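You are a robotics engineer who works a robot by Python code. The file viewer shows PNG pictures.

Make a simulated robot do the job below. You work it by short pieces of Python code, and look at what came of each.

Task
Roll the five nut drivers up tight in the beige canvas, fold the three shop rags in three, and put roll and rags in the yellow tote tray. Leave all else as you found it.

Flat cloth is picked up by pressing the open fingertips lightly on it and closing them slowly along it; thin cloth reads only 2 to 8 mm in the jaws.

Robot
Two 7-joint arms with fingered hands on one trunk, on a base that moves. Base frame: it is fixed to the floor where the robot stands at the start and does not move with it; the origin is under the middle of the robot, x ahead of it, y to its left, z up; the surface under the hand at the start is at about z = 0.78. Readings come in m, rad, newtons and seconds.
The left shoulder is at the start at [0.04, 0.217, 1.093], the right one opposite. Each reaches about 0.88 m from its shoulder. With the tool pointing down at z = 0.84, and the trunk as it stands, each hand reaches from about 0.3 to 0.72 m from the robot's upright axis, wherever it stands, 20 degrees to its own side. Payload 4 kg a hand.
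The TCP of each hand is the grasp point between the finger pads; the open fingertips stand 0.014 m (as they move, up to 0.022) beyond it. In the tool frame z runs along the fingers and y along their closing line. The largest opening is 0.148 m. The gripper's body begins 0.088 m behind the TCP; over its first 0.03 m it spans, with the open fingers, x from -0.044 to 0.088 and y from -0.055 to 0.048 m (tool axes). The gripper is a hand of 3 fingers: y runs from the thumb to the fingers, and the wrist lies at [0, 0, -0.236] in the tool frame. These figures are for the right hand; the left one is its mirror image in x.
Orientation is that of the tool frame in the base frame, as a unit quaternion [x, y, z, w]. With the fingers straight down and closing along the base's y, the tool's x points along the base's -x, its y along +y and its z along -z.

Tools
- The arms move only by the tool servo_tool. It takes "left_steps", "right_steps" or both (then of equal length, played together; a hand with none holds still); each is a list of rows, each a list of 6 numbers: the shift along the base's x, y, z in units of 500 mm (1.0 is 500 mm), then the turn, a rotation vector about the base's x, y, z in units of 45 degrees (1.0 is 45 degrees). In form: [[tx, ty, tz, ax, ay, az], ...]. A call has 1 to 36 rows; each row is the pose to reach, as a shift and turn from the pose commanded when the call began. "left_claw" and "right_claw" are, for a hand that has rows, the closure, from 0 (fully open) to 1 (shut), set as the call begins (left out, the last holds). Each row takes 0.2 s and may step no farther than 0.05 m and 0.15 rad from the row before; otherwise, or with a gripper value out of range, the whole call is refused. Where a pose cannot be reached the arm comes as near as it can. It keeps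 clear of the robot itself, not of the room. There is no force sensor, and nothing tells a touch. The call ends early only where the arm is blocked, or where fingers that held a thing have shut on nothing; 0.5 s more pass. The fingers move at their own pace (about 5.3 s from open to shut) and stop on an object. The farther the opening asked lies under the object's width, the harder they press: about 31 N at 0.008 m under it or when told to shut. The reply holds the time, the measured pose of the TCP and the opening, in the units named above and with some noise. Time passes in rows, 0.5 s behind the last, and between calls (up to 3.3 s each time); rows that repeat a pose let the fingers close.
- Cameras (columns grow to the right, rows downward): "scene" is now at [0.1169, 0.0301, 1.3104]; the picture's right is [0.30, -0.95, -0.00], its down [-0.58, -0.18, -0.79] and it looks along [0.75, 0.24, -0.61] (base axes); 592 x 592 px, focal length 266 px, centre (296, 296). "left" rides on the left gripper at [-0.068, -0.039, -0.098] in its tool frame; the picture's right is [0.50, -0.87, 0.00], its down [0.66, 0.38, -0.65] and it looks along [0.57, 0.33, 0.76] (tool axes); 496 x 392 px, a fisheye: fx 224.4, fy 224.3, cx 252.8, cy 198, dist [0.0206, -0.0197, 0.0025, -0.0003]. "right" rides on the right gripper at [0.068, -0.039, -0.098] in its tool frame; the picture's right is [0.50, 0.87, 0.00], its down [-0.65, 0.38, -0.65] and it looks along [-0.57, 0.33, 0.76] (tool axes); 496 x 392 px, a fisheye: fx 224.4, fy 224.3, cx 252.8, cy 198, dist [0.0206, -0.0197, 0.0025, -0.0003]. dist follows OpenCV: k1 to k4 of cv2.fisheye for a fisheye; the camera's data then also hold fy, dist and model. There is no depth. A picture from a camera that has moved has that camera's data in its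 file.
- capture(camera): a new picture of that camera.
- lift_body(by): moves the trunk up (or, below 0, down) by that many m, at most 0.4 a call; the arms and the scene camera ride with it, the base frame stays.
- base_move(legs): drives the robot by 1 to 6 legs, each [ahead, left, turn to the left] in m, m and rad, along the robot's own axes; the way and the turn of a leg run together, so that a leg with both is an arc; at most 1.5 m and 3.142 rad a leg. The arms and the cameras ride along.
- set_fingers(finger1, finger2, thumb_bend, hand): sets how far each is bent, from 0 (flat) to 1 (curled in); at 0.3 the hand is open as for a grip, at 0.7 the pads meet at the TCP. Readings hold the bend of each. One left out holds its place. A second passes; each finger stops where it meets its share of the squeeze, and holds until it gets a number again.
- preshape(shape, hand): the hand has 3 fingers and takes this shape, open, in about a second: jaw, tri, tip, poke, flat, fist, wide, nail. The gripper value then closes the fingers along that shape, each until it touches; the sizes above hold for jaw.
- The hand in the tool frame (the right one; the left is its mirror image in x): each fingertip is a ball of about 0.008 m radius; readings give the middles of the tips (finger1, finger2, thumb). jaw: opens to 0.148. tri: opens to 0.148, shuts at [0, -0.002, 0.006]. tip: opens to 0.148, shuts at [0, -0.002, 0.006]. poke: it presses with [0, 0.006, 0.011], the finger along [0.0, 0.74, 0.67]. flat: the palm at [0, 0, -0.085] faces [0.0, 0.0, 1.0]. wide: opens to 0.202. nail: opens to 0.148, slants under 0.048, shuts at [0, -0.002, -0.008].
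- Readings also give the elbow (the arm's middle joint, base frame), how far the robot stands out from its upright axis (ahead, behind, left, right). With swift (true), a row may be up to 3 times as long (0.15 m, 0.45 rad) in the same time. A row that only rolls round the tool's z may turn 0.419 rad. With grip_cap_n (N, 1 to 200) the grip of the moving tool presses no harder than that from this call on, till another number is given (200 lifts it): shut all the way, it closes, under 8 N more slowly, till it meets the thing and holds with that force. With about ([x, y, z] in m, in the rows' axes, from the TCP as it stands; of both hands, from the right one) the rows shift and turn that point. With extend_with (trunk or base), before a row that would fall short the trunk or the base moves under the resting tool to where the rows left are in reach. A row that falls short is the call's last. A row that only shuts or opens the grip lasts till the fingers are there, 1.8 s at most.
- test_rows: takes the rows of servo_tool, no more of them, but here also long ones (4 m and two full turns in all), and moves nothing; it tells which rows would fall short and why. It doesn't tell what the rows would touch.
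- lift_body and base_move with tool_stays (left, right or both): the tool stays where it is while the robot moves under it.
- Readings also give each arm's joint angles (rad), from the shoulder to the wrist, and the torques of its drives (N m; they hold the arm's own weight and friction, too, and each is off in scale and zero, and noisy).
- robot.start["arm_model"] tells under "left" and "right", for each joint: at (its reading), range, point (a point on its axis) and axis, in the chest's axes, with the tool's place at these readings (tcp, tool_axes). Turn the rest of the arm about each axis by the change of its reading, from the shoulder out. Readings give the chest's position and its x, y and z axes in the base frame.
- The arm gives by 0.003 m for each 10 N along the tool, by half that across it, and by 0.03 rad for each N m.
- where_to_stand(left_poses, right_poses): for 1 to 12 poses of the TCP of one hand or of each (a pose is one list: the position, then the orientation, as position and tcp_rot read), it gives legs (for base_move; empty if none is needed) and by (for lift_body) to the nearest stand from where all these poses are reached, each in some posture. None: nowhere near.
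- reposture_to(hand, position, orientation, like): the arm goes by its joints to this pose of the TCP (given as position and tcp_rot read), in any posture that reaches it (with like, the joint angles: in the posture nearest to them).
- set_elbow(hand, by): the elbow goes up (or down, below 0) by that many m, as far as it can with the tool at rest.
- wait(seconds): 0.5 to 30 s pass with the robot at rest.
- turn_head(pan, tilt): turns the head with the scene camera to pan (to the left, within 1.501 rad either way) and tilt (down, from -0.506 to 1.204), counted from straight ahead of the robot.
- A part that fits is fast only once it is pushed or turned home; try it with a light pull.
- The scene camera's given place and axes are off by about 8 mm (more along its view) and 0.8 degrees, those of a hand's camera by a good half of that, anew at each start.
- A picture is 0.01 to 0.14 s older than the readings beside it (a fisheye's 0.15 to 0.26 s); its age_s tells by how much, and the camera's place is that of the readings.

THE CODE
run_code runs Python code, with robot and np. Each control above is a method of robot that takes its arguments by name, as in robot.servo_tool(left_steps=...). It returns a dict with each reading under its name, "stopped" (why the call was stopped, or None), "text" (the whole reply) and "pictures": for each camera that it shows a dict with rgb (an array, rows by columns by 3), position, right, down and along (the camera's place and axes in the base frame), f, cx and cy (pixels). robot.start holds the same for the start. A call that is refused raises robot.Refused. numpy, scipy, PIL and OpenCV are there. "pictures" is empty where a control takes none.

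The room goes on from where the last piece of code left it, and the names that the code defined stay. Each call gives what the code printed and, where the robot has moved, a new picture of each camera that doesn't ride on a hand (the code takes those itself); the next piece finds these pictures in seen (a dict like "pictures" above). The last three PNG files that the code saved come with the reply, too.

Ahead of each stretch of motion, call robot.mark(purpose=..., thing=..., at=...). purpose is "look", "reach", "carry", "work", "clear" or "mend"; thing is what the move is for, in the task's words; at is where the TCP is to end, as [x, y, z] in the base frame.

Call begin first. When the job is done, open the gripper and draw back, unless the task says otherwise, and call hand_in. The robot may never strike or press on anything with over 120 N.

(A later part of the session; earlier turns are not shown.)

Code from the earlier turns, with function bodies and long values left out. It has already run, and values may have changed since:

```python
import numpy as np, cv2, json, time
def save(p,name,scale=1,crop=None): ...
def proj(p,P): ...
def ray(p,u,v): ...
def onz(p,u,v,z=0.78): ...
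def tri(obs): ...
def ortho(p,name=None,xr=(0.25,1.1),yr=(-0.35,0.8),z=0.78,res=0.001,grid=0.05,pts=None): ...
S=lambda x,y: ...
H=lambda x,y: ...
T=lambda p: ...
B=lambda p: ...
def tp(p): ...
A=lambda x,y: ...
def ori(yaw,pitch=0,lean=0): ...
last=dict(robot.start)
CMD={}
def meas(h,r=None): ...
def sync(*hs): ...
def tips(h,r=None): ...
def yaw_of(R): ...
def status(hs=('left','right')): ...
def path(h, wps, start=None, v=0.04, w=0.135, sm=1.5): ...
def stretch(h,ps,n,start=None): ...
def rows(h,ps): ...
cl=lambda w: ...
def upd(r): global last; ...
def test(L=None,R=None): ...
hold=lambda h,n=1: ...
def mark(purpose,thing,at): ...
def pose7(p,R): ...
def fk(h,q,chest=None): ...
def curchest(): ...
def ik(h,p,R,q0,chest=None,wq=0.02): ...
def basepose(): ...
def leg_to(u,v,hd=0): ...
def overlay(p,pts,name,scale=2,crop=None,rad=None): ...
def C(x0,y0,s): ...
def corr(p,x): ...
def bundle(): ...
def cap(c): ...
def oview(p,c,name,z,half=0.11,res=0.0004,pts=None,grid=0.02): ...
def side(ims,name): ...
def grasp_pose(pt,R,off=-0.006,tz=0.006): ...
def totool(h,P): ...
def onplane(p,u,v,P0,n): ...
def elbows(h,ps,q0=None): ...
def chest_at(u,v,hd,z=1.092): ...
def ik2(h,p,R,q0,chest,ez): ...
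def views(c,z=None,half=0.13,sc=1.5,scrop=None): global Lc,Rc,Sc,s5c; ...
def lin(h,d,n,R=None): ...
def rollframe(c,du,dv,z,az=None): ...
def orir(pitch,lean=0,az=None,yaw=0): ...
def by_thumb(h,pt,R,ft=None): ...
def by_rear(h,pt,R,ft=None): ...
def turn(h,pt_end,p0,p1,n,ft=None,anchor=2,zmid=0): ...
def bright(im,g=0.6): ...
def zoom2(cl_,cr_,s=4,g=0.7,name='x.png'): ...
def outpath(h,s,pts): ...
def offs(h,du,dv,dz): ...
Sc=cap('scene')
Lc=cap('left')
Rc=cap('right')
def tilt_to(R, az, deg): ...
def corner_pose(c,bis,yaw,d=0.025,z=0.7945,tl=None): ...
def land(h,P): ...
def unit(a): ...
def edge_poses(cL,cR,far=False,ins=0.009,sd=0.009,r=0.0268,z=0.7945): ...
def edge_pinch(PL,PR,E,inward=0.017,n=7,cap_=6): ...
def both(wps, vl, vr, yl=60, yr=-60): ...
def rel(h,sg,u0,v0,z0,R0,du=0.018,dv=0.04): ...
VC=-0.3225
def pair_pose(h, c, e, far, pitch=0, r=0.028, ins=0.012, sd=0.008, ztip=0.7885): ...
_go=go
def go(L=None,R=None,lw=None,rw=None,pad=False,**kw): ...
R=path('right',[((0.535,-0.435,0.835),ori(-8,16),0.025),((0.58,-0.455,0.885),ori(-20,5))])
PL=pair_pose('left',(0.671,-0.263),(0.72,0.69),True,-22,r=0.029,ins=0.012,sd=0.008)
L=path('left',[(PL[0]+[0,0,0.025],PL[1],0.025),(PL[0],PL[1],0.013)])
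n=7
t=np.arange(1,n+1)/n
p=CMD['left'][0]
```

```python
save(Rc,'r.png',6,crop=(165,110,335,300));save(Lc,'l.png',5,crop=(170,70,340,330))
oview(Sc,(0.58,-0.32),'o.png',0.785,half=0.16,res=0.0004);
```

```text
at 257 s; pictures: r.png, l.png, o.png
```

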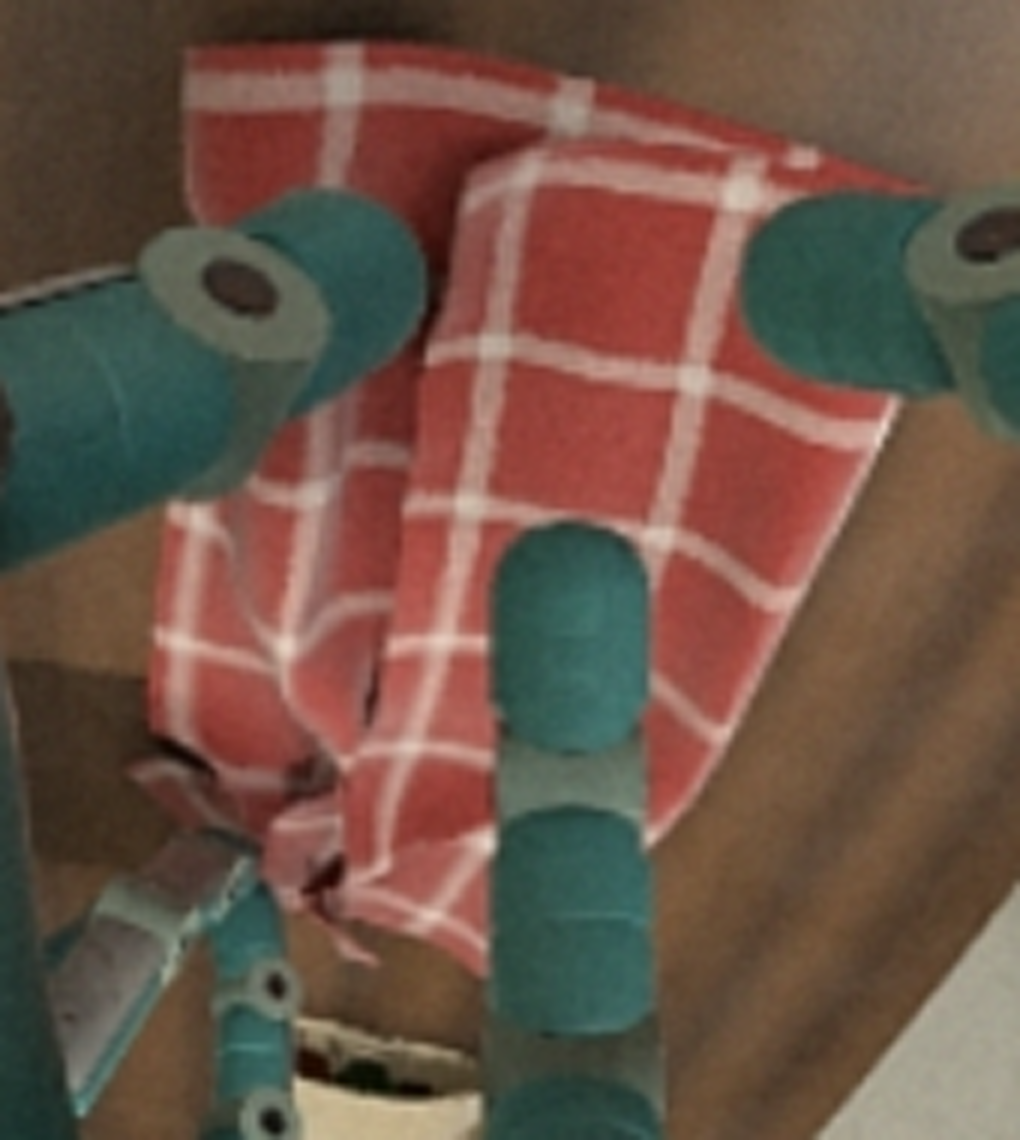

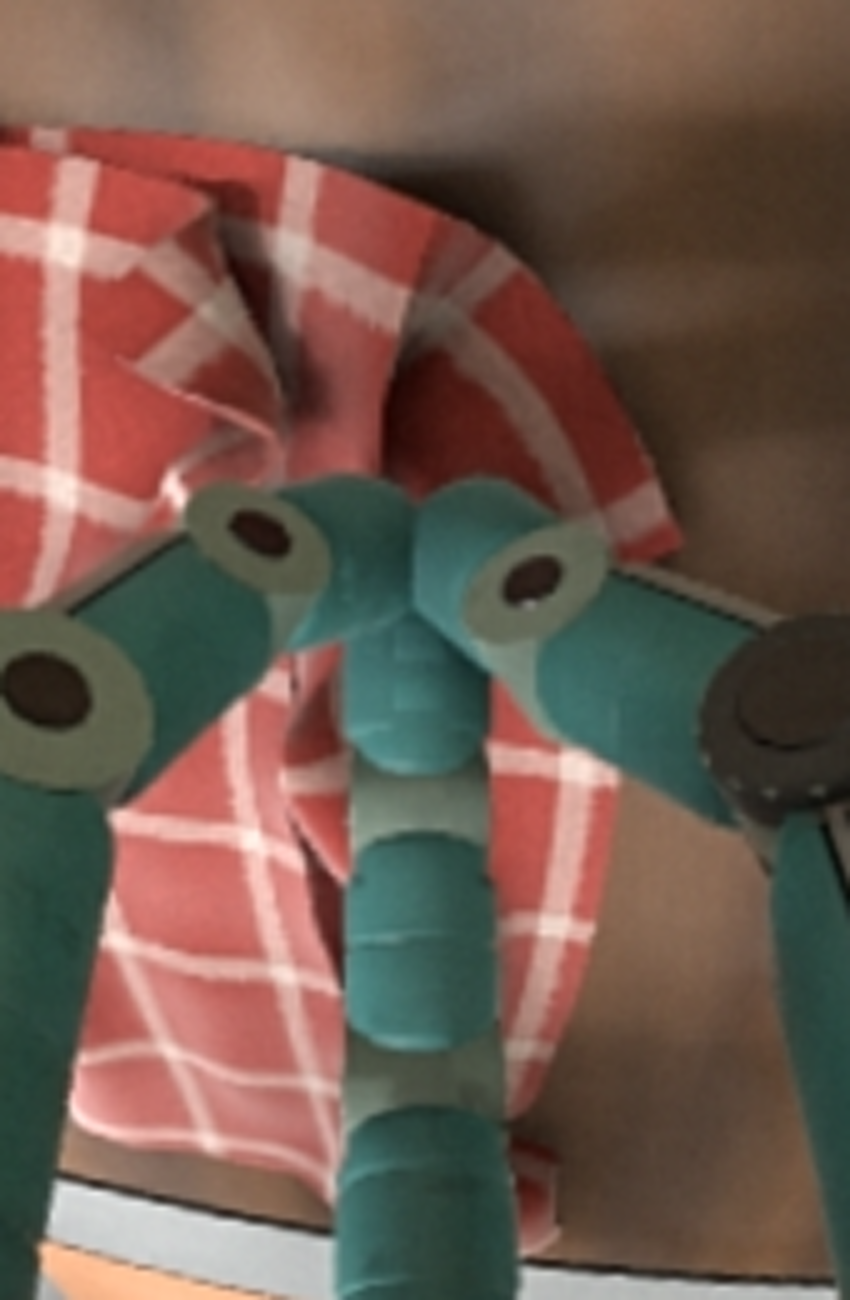

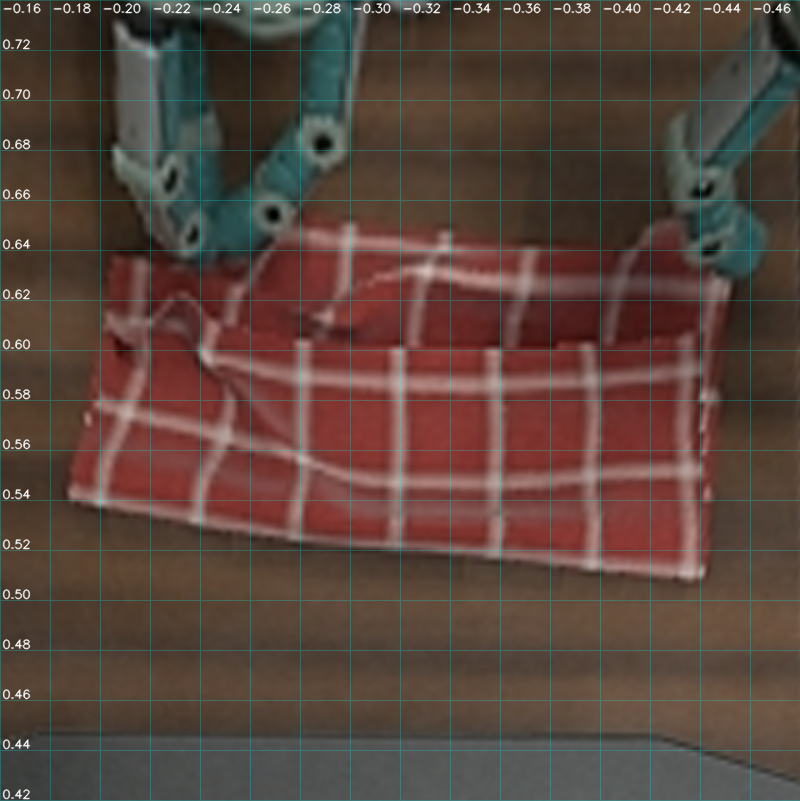

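```python
HL=(np.array([0.655,-0.25,0.845]),ori(114));HR=(np.array([0.65,-0.42,0.845]),ori(-124))
L=path('left',[((0.64,-0.248,0.84),orir(-10,0,-25,65),0.02),HL],w=0.145);R=path('right',[HR],w=0.145)
test(L,R);print(len(L),len(R),elbows('left',L)[-1].round(2),elbows('right',R)[-1].round(2))
for h,sg,v in(('left',1,-0.24),('right',-1,-0.41)):
    for u,z,y,pt in((0.65,0.795,116,0),(0.6,0.85,100,0),(0.54,0.81,85,0),(0.54,0.81,70,10)):
        print(h,u,y,pt,elbows(h,path(h,[((u,v,z),ori(sg*y,pt))]))[-1].round(2))
```

```text
every row is in reach
left fingertips at the last pose, as now bent (base frame): [[0.699, 0.03, 0.838], [0.708, 0.04, 0.838], [0.695, 0.042, 0.838]]
right fingertips at the last pose, as now bent (base frame): [[0.744, -0.103, 0.84], [0.788, -0.111, 0.84], [0.76, -0.146, 0.84]]
13 15 [ 0.54 -0.03  1.2   0.    0.    1.93  0.23 -2.16  1.64 -1.56  1.26  2.86] [ 0.53 -0.67  1.05  0.    0.    1.44  0.5  -1.41  1.74 -2.38  2.08  2.68]
left 0.65 116 0 [ 0.55 -0.02  1.17  0.    0.    1.84  0.25 -2.19  1.66 -1.65  1.19  2.97]
left 0.6 100 0 [ 0.53 -0.    1.22  0.    0.    1.97  0.3  -2.14  1.89 -1.65  1.24  2.82]
left 0.54 85 0 [ 0.54  0.    1.19  0.    0.    1.88  0.31 -2.13  2.11 -1.86  1.21  2.86]
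left 0.54 70 10 [ 0.54 -0.    1.19  0.    0.    1.87  0.3  -2.12  2.24 -2.17  1.29  2.84]
right 0.65 116 0 [ 0.53 -0.66  1.02  0.    0.    1.35  0.48 -1.44  1.72 -2.42  1.99  2.59]
right 0.6 100 0 [ 0.52 -0.68  1.06  0.    0.    1.46  0.53 -1.45  1.95 -2.32  2.05  2.46]
right 0.54 85 0 [ 0.51 -0.69  1.03  0.    0.    1.38  0.56 -1.5   2.16 -2.39  2.    2.41]
right 0.54 70 10 [ 0.52 -0.69  1.04  0.    0.    1.41  0.56 -1.58  2.31 -2.56  1.99  2.3 ]
at 257 s; pictures: scene
```

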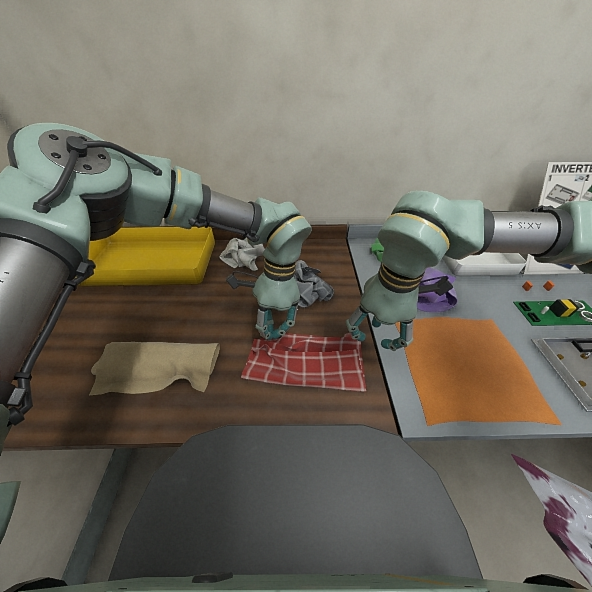

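```python
HL=(np.array([0.658,-0.255,0.84]),ori(110));HR=(np.array([0.655,-0.42,0.84]),ori(-124))
L=path('left',[((0.64,-0.25,0.84),orir(-10,0,-25,65),0.02),HL],w=0.145);R=path('right',[HR],w=0.145)
mark('mend','red shop rag',HR[0])
go(L,R,lw=0.046,rw=0.046);status();views([0.60,VC])
a=oview(Lc,(0.64,-0.25),None,0.783,half=0.07,res=0.00025)
b=oview(Rc,(0.64,-0.42),None,0.783,half=0.07,res=0.00025)
side([a,b],'o.png')
```

```text
left p [ 0.658  -0.255   0.8397] err [-0.  -0.  -0.3] rerr [0.2 0.3 0. ] yaw 110 z [-0.01  0.   -1.  ] w 0.0458 elb [ 0.544 -0.031  1.203]
    q [1.929, 0.215, -2.162, 1.637, -1.559, 1.26, 2.798] tq [15.67, 1.83, 6.74, -3.55, -0.32, 0.09, 0.04] bend [0.57, 0.58, 0.58]
    tips [[0.6379, -0.2785, 0.8335], [0.6886, -0.2594, 0.8334], [0.6475, -0.2255, 0.834]]
right p [ 0.6554 -0.4197  0.8398] err [ 0.4  0.3 -0.2] rerr [ 0.   0.3 -0.2] yaw -124 z [-0.  0. -1.] w 0.0462 elb [ 0.527 -0.668  1.051]
    q [1.433, 0.504, -1.41, 1.74, -2.377, 2.075, 2.679] tq [17.35, 0.59, 6.7, 0.22, 0.09, -0.19, -0.03] bend [0.58, 0.58, 0.57]
    tips [[0.6414, -0.3917, 0.8347], [0.6852, -0.4224, 0.8335], [0.6383, -0.4454, 0.8336]]
t 260.8 stopped None chest [ 0.163 -0.299  1.091]
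at 261 s; pictures: scene, h.png, s.png, o.png
```

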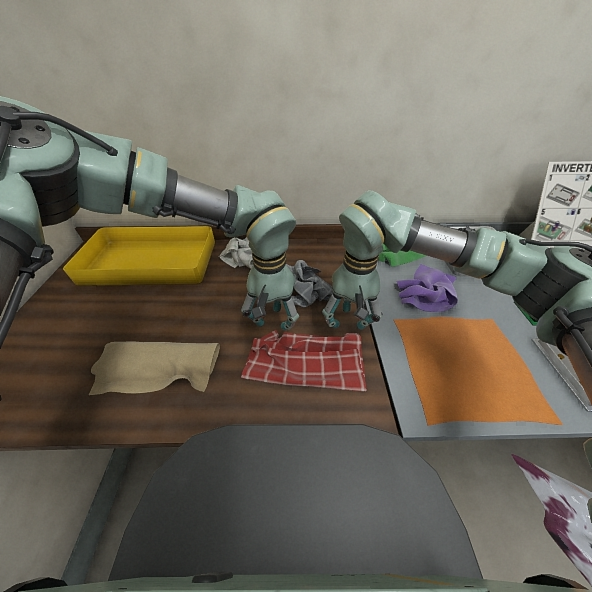

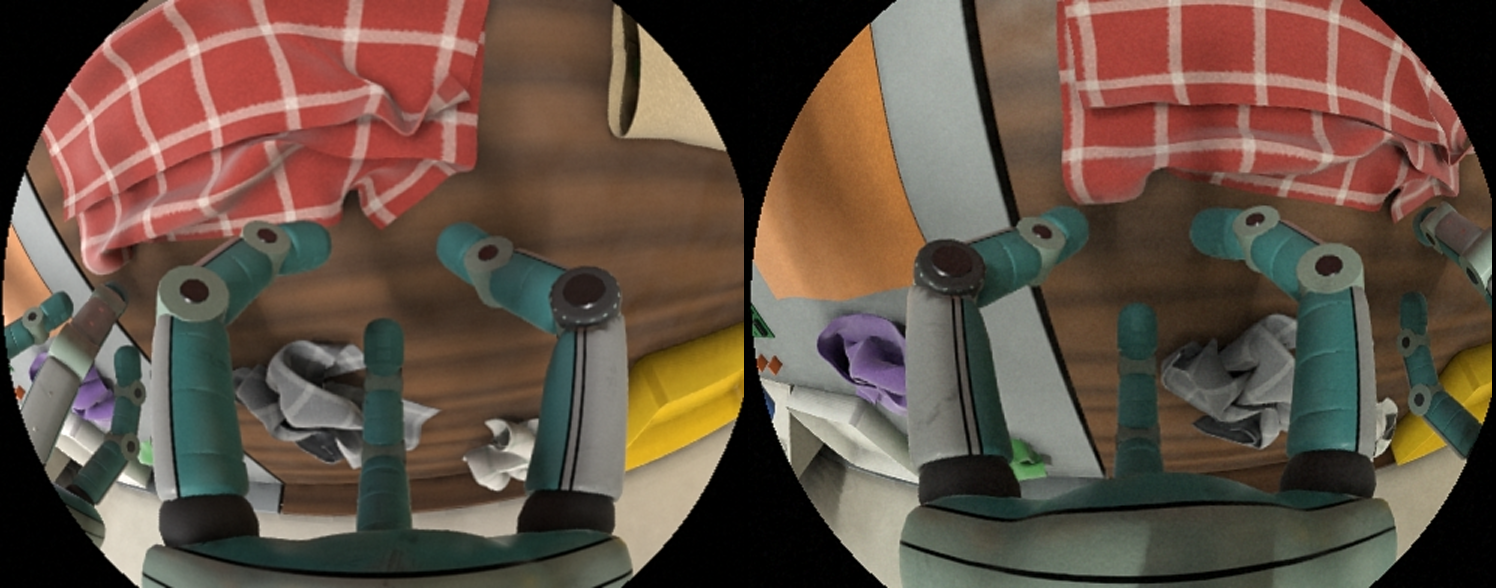

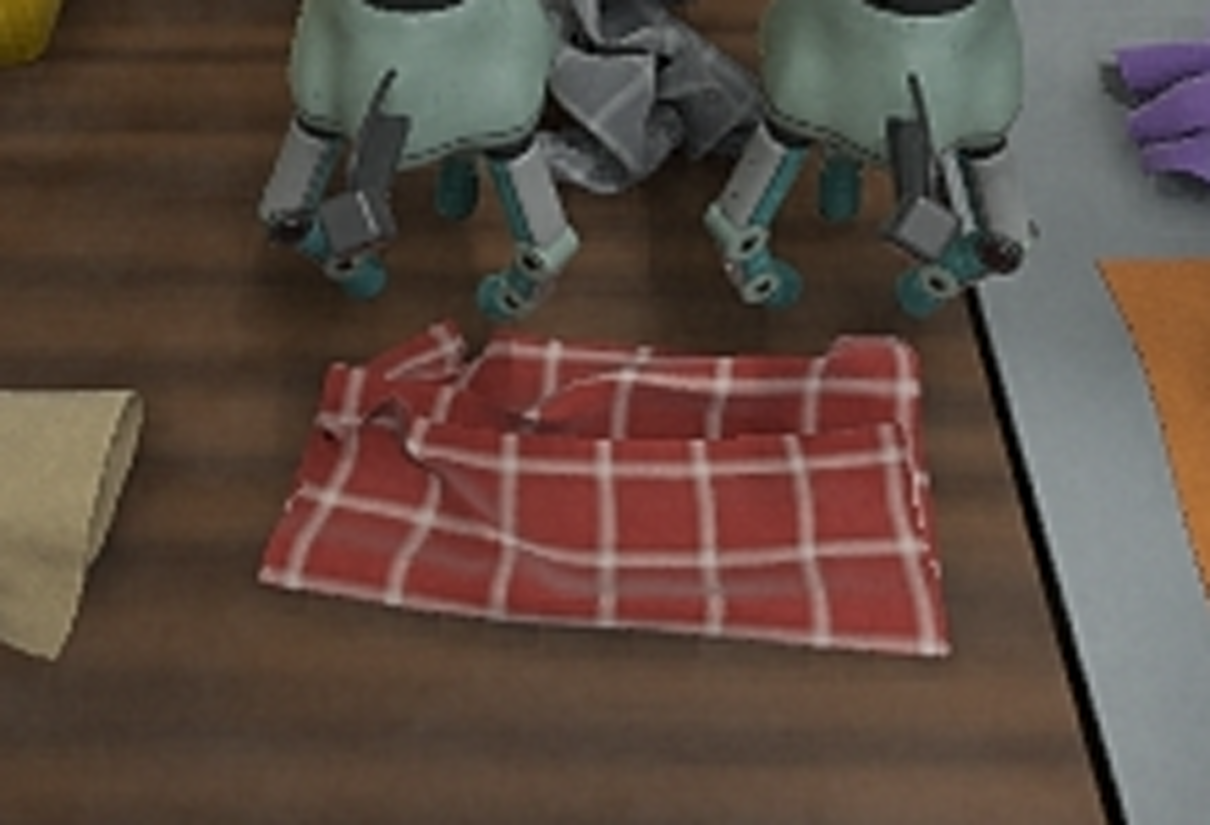

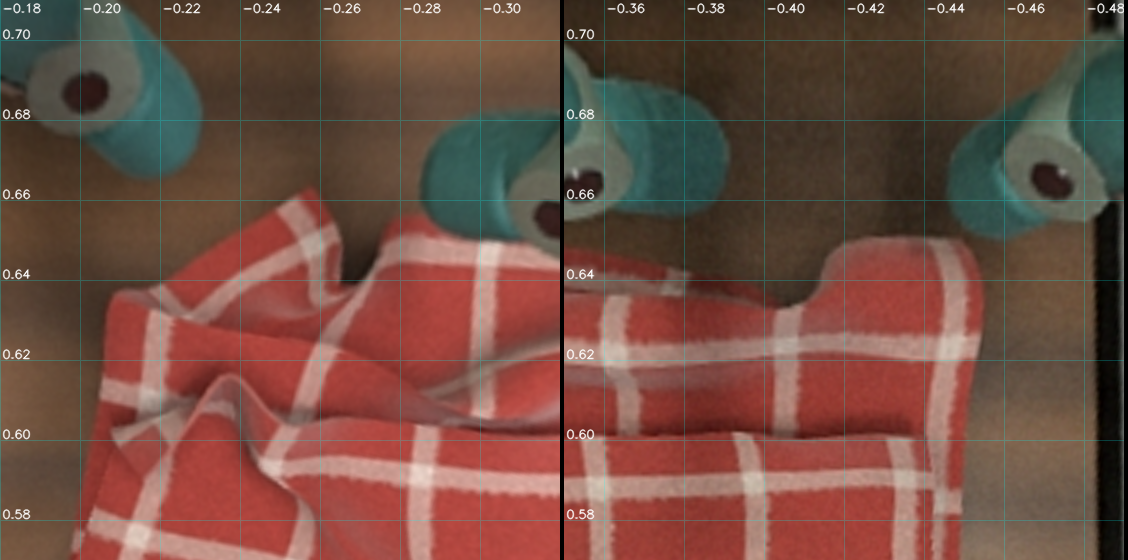

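```python
nl=onz(Sc,*s5c(345,593),0.787);nr=onz(Sc,*s5c(860,646),0.787);print(nl,nr,onz(Sc,*s5c(260,578),0.787),onz(Sc,*s5c(950,655),0.787))
def crease_poses(cL,cR,far=False,sd=0.03,off=0.004,z=0.7955):
    cL=np.array(cL[:2]);cR=np.array(cR[:2]);e=unit(cL-cR);n=np.array([e[1],-e[0]]);a=np.degrees(np.arctan2(n[1],n[0]))
    inw=-n if far else n
    return (np.r_[cL-e*sd+inw*off,z],ori(a)),(np.r_[cR+e*sd+inw*off,z],ori(a)),np.r_[e,0]
PL,PR,E=crease_poses((0.5395,-0.188),(0.508,-0.4405));print(PL[0],PR[0])
L=path('left',[(PL[0]+[0,0,0.035],PL[1])],w=0.145);R=path('right',[(PR[0]+[0,0,0.035],PR[1])],w=0.145)
r=test(L,R)
if 'every row' in r['text']:
    mark('mend','red shop rag',PR[0])
    go(L,R);status();views([0.56,VC])
    a=oview(Lc,(0.55,-0.23),None,0.786,half=0.07,res=0.00025,pts=land('left',PL))
    b=oview(Rc,(0.53,-0.41),None,0.786,half=0.07,res=0.00025,pts=land('right',PR))
    side([a,b],'o.png')
```

```text
[ 0.534 -0.221  0.787] [ 0.5114 -0.4097  0.787 ] [ 0.5403 -0.1885  0.787 ] [ 0.5077 -0.4416  0.787 ]
[ 0.5398 -0.2183  0.7955] [ 0.5157 -0.4112  0.7955]
every row is in reach
left fingertips at the last pose, as now bent (base frame): [[0.56, 0.041, 0.825], [0.575, -0.011, 0.825], [0.612, 0.028, 0.825]]
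right fingertips at the last pose, as now bent (base frame): [[0.632, -0.197, 0.825], [0.616, -0.146, 0.825], [0.668, -0.157, 0.825]]
left p [ 0.5398 -0.2178  0.8302] err [ 0.   0.5 -0.3] rerr [ 0.1 -0.4  0. ] yaw -7 z [ 0.01  0.   -1.  ] w 0.0458 elb [0.525 0.006 1.237]
    q [2.03, 0.311, -2.251, 2.166, -1.751, 1.063, 1.265] tq [13.7, 1.1, 5.37, -1.92, -0.41, 0.05, 0.06] bend [0.57, 0.58, 0.58]
    tips [[0.528, -0.1892, 0.824], [0.522, -0.243, 0.824], [0.5708, -0.2219, 0.8245]]
right p [ 0.5159 -0.4108  0.8306] err [0.2 0.4 0.1] rerr [-0. -0.  0.] yaw -7 z [ 0. -0. -1.] w 0.0462 elb [ 0.519 -0.688  1.097]
    q [1.585, 0.567, -1.695, 2.279, -2.196, 1.78, 1.279] tq [15.74, -0.69, 6.17, 0.18, 0.1, -0.08, -0.07] bend [0.58, 0.58, 0.57]
    tips [[0.4973, -0.4361, 0.8254], [0.5047, -0.3831, 0.8244], [0.5465, -0.4143, 0.8243]]
t 264.6 stopped None chest [ 0.162 -0.299  1.096]
at 265 s; pictures: scene, h.png, s.png, o.png
```

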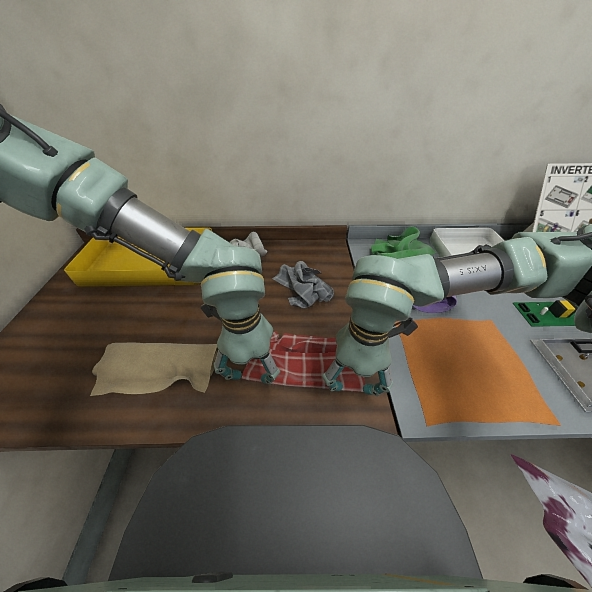

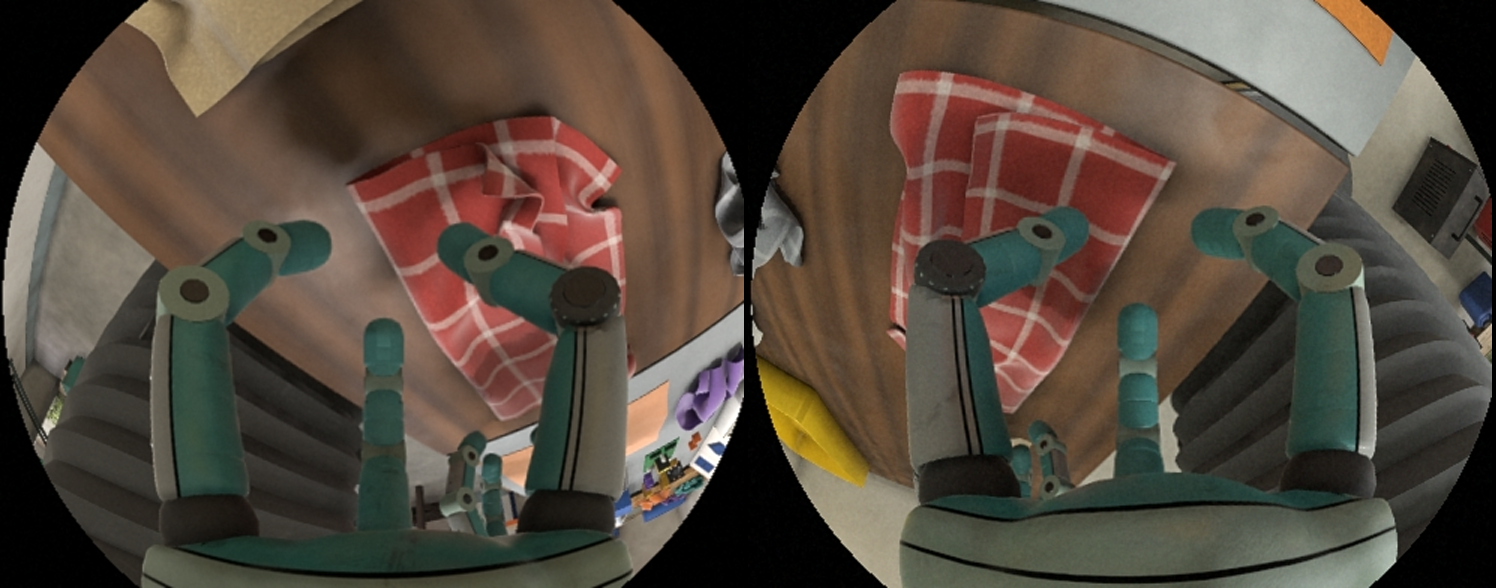

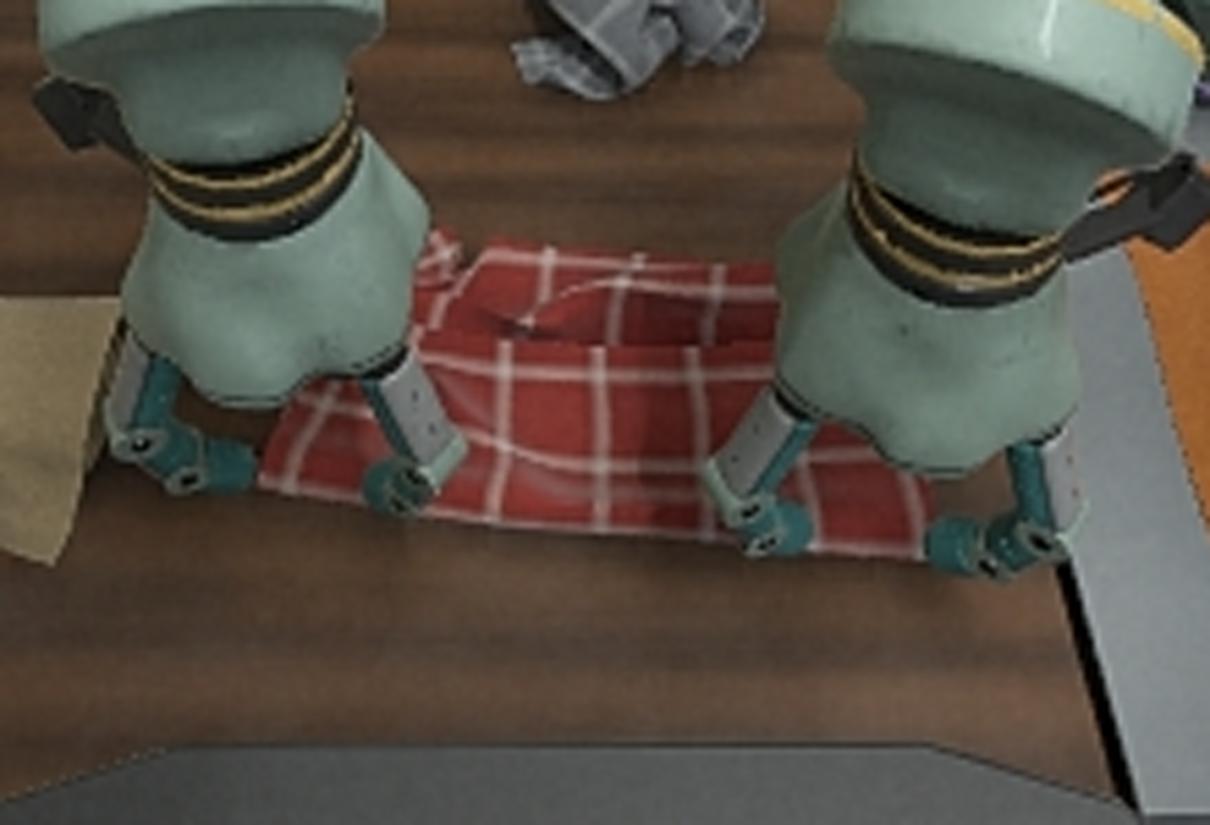

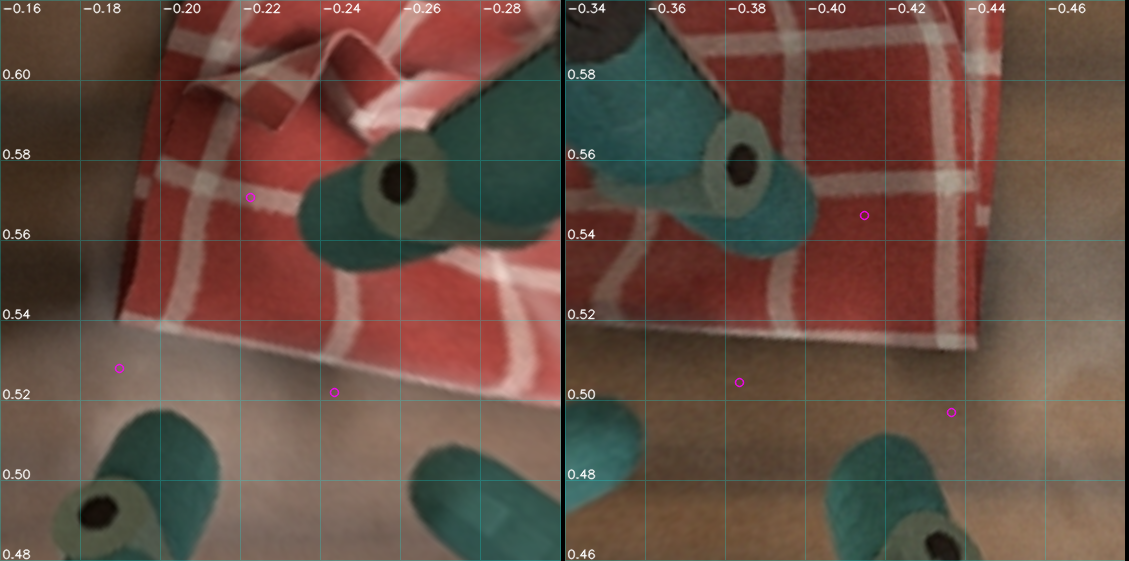

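```python
PR=(PR[0]+[0.002,0,0],PR[1])
go(path('left',[(PL[0],PL[1],0.018)]),path('right',[(PR[0],PR[1],0.018)]))
status()
go(hold('left'),hold('right'),lw=0,rw=0,grip_cap_n=6)
status()
mark('work','red shop rag',[0.61,-0.412,0.985])
go(path('left',[(PL[0]+[0,0,0.006],None,0.005),(PL[0]+[0.008,-0.002,0.04],None,0.018)]),path('right',[(PR[0]+[0,0,0.006],None,0.005),(PR[0]+[0.014,0.002,0.04],None,0.018)]))
status();views([0.56,VC])
```

```text
left p [ 0.5401 -0.2177  0.7962] err [0.4 0.6 0.7] rerr [ 0.1 -0.4  0. ] yaw -7 z [ 0.01  0.   -1.  ] w 0.0459 elb [0.537 0.003 1.206]
    q [1.944, 0.302, -2.265, 2.15, -1.852, 1.058, 1.319] tq [12.44, 1.24, 6.01, -1.84, -0.51, 0.12, -0.09] bend [0.57, 0.58, 0.57]
    tips [[0.5284, -0.1891, 0.79], [0.5223, -0.243, 0.79], [0.5712, -0.2218, 0.7905]]
right p [ 0.5177 -0.411   0.7965] err [0.  0.3 1. ] rerr [-0.  -0.  -0.1] yaw -7 z [ 0. -0. -1.] w 0.0462 elb [ 0.519 -0.687  1.073]
    q [1.522, 0.564, -1.738, 2.257, -2.267, 1.744, 1.29] tq [15.38, 0.35, 5.84, 0.47, -0.02, -0.2, -0.04] bend [0.58, 0.58, 0.57]
    tips [[0.4991, -0.4362, 0.7913], [0.5066, -0.3833, 0.7903], [0.5483, -0.4146, 0.7902]]
t 265.9 stopped None chest [ 0.162 -0.299  1.093]
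left p [ 0.5395 -0.2187  0.7978] err [-0.2 -0.5  2.3] rerr [-0.1 -0.3  0. ] yaw -7 z [ 0.01 -0.   -1.  ] w 0.0 elb [0.536 0.003 1.207]
    q [1.946, 0.304, -2.262, 2.149, -1.847, 1.058, 1.314] tq [12.32, 1.02, 3.81, -2.29, -0.65, 0.4, 0.0] bend [0.68, 0.68, 0.7]
    tips [[0.5346, -0.2115, 0.7899], [0.5326, -0.2264, 0.7901], [0.5482, -0.2197, 0.7905]]
right p [ 0.5179 -0.4102  0.7983] err [0.2 1.  2.8] rerr [ 0.1 -0.1  0. ] yaw -7 z [ 0.  0. -1.] w 0.0 elb [ 0.519 -0.687  1.074]
    q [1.524, 0.564, -1.735, 2.255, -2.265, 1.742, 1.288] tq [13.91, 0.84, 4.42, 0.18, 0.1, 0.28, 0.01] bend [0.69, 0.67, 0.7]
    tips [[0.5103, -0.4169, 0.7917], [0.5117, -0.3994, 0.7901], [0.5249, -0.4106, 0.7911]]
t 268.4 stopped None chest [ 0.161 -0.299  1.093]
left p [ 0.5474 -0.2192  0.8357] err [-0.3  1.1  0.2] rerr [ 0.1 -0.2  0. ] yaw -7 z [ 0.  0. -1.] w 0.0 elb [0.525 0.01  1.232]
    q [2.023, 0.326, -2.215, 2.138, -1.737, 1.114, 1.211] tq [13.69, 1.54, 6.18, -2.29, -0.34, 0.13, -0.06] bend [0.68, 0.68, 0.7]
    tips [[0.5425, -0.2119, 0.8278], [0.5422, -0.2264, 0.8273], [0.5547, -0.2202, 0.8279]]
right p [ 0.5317 -0.4091  0.8359] err [-0.   0.2  0.4] rerr [-0.  -0.  -0.1] yaw -7 z [ 0. -0. -1.] w 0.0 elb [ 0.519 -0.686  1.101]
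    q [1.602, 0.564, -1.684, 2.222, -2.168, 1.784, 1.225] tq [16.33, 0.27, 6.06, -0.26, 0.14, -0.01, -0.05] bend [0.7, 0.68, 0.7]
    tips [[0.5245, -0.4151, 0.8296], [0.5264, -0.3997, 0.8287], [0.5387, -0.4095, 0.8287]]
t 269.9 stopped None chest [ 0.162 -0.299  1.093]
at 270 s; pictures: scene, h.png, s.png
```

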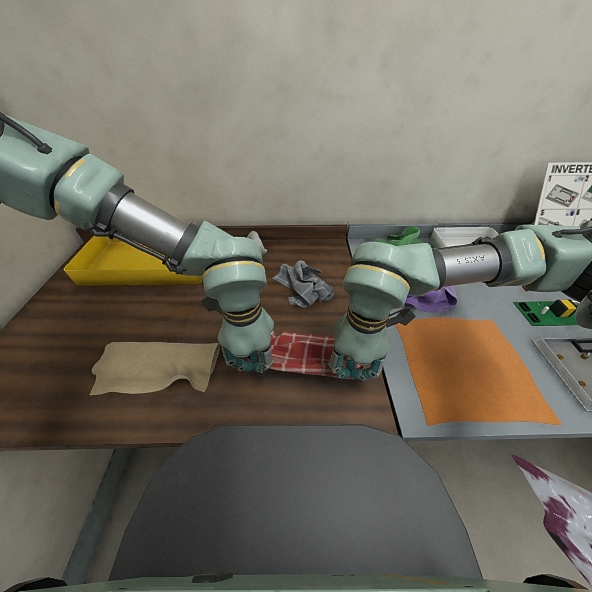

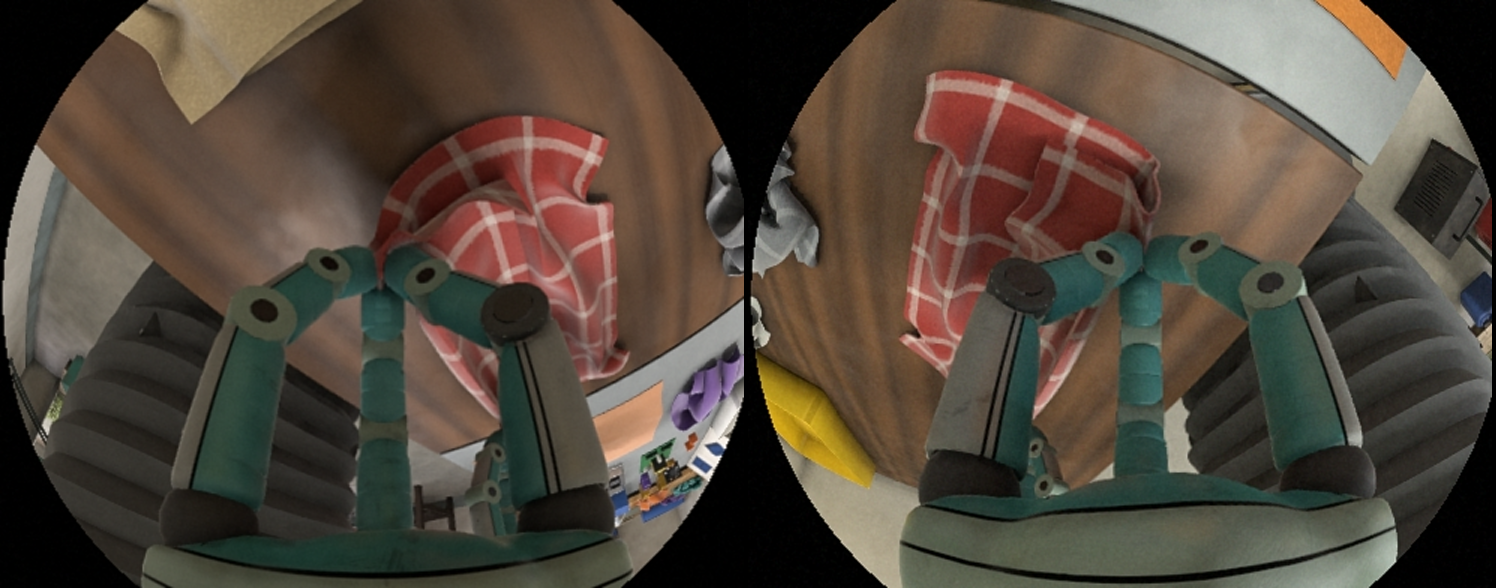

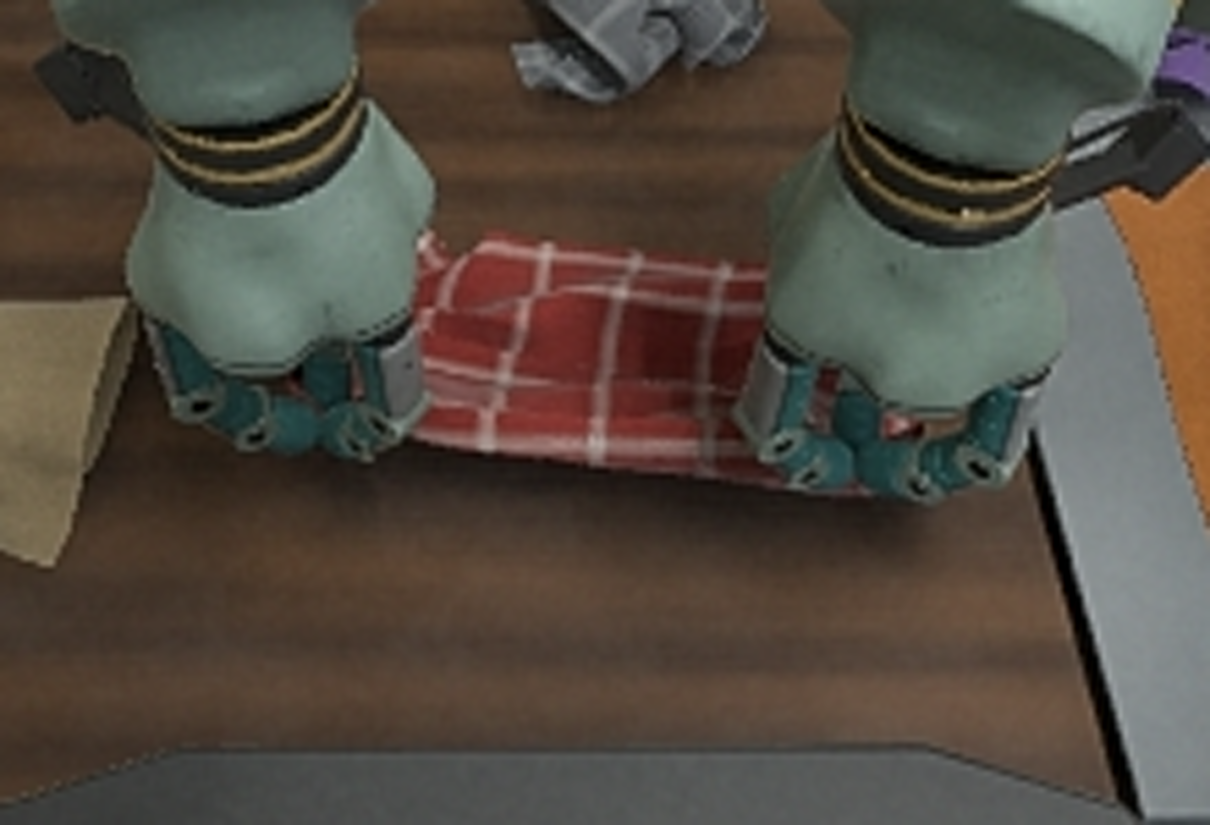

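```python
VC=-0.315;vl,vr=VC+0.094,VC-0.094
L,R=both([(0.575,0.89,0,0.03),(0.635,0.99,0,0.03)],vl,vr,0,0)
go(L,R);status();views([0.635,VC],z=0.9)
```

```text
left p [ 0.6354 -0.2207  0.9904] err [0.4 0.3 0.4] rerr [ 0.1 -0.2 -0.3] yaw -0 z [ 0.  0. -1.] w 0.0 elb [0.488 0.01  1.298]
    q [2.229, 0.332, -2.101, 1.71, -1.408, 1.492, 0.681] tq [14.63, 0.2, 6.26, -4.61, -0.48, 0.02, -0.03] bend [0.68, 0.68, 0.7]
    tips [[0.6296, -0.2141, 0.9825], [0.631, -0.2285, 0.982], [0.6427, -0.2209, 0.9826]]
right p [ 0.6351 -0.4081  0.9908] err [0.1 0.9 0.8] rerr [-0.  -0.2  0.1] yaw 0 z [ 0. -0. -1.] w 0.0 elb [ 0.511 -0.661  1.211]
    q [1.93, 0.485, -1.653, 1.738, -1.888, 1.955, 0.599] tq [18.53, -0.77, 6.58, -1.61, 0.0, -0.12, -0.01] bend [0.7, 0.68, 0.7]
    tips [[0.6288, -0.415, 0.9845], [0.6287, -0.3995, 0.9836], [0.6421, -0.4076, 0.9836]]
t 272.1 stopped None chest [ 0.162 -0.299  1.093]
at 272 s; pictures: scene, h.png, s.png
```

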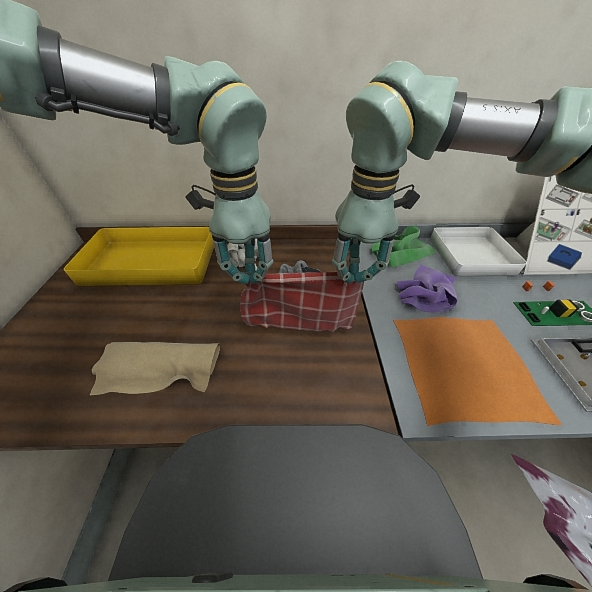

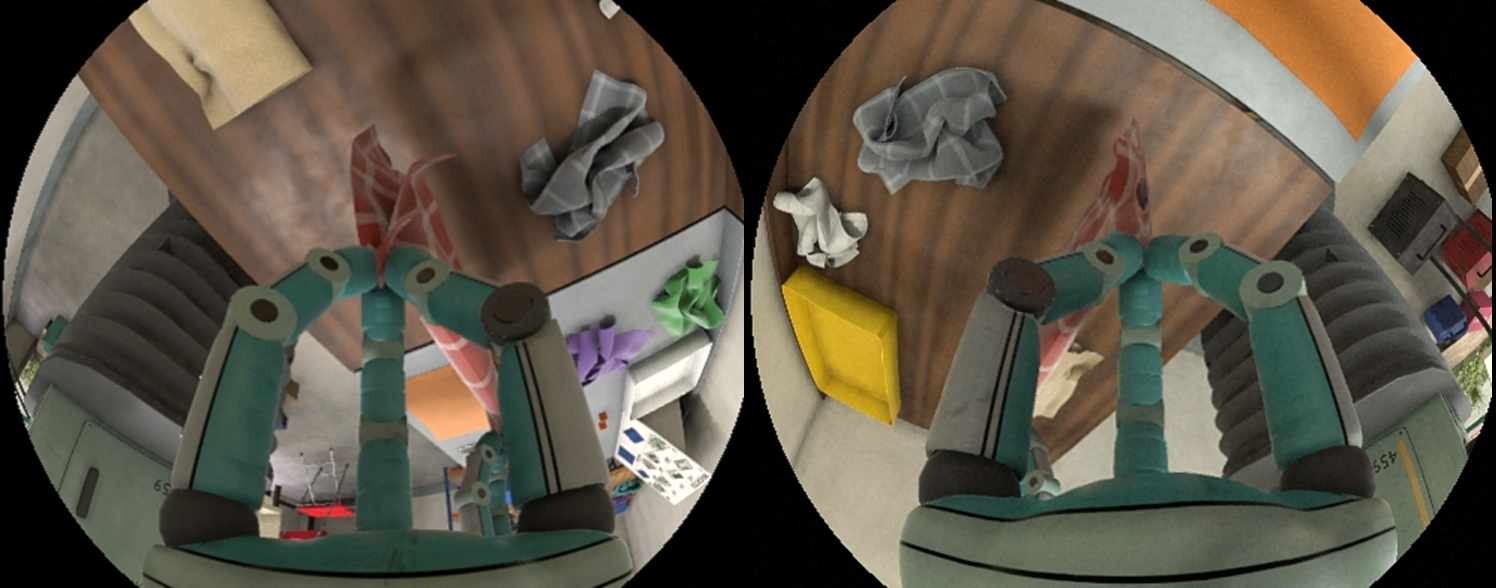

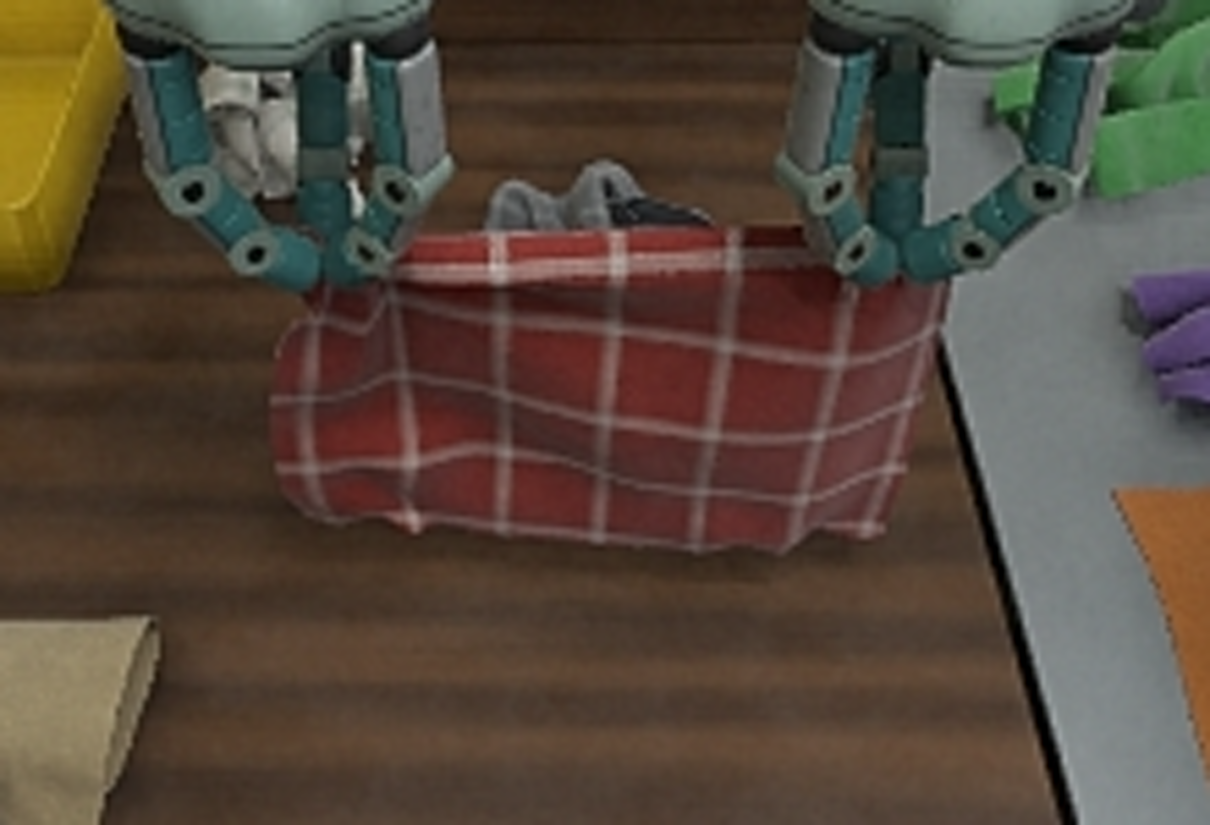

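```python
mark('work','red shop rag',[0.452,vr,0.828])
L,R=both([(0.615,0.96,0,0.028),(0.53,0.885,-10,0.028),(0.452,0.828,-25,0.028)],vl,vr,0,0)
r=test(L,R)
if 'every row' in r['text']:
    go(L,R);status();views([0.55,VC]);oview(Sc,(0.56,-0.32),'o.png',0.783,half=0.16,res=0.0004)
```

```text
every row is in reach
left fingertips at the last pose, as now bent (base frame): [[0.492, -0.016, 0.823], [0.499, -0.029, 0.823], [0.507, -0.017, 0.819]]
right fingertips at the last pose, as now bent (base frame): [[0.575, -0.2, 0.826], [0.568, -0.185, 0.825], [0.582, -0.189, 0.819]]
left p [ 0.4516 -0.2202  0.8285] err [-0.4  0.8  0.5] rerr [ 0.1 -0.1 -0.2] yaw -0 z [-0.42  0.   -0.91] w 0.0 elb [0.538 0.02  1.187]
    q [1.888, 0.356, -2.147, 2.108, -1.374, 1.236, 1.058] tq [12.62, 1.0, 6.23, -2.02, -0.06, 0.34, -0.09] bend [0.68, 0.68, 0.7]
    tips [[0.443, -0.2136, 0.8238], [0.4441, -0.228, 0.8227], [0.4549, -0.2203, 0.8184]]
right p [ 0.4517 -0.4088  0.8286] err [-0.3  0.2  0.6] rerr [ 0.1 -0.   0.2] yaw 0 z [-0.42 -0.   -0.91] w 0.0 elb [ 0.52  -0.685  1.068]
    q [1.503, 0.559, -1.656, 2.138, -1.822, 1.815, 0.976] tq [15.5, 1.21, 6.24, 0.14, 0.46, 0.08, -0.13] bend [0.7, 0.68, 0.7]
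    tips [[0.4434, -0.4157, 0.8255], [0.4429, -0.4002, 0.8248], [0.455, -0.4082, 0.8191]]
t 275.0 stopped None chest [ 0.162 -0.299  1.092]
at 275 s; pictures: scene, h.png, s.png, o.png
```

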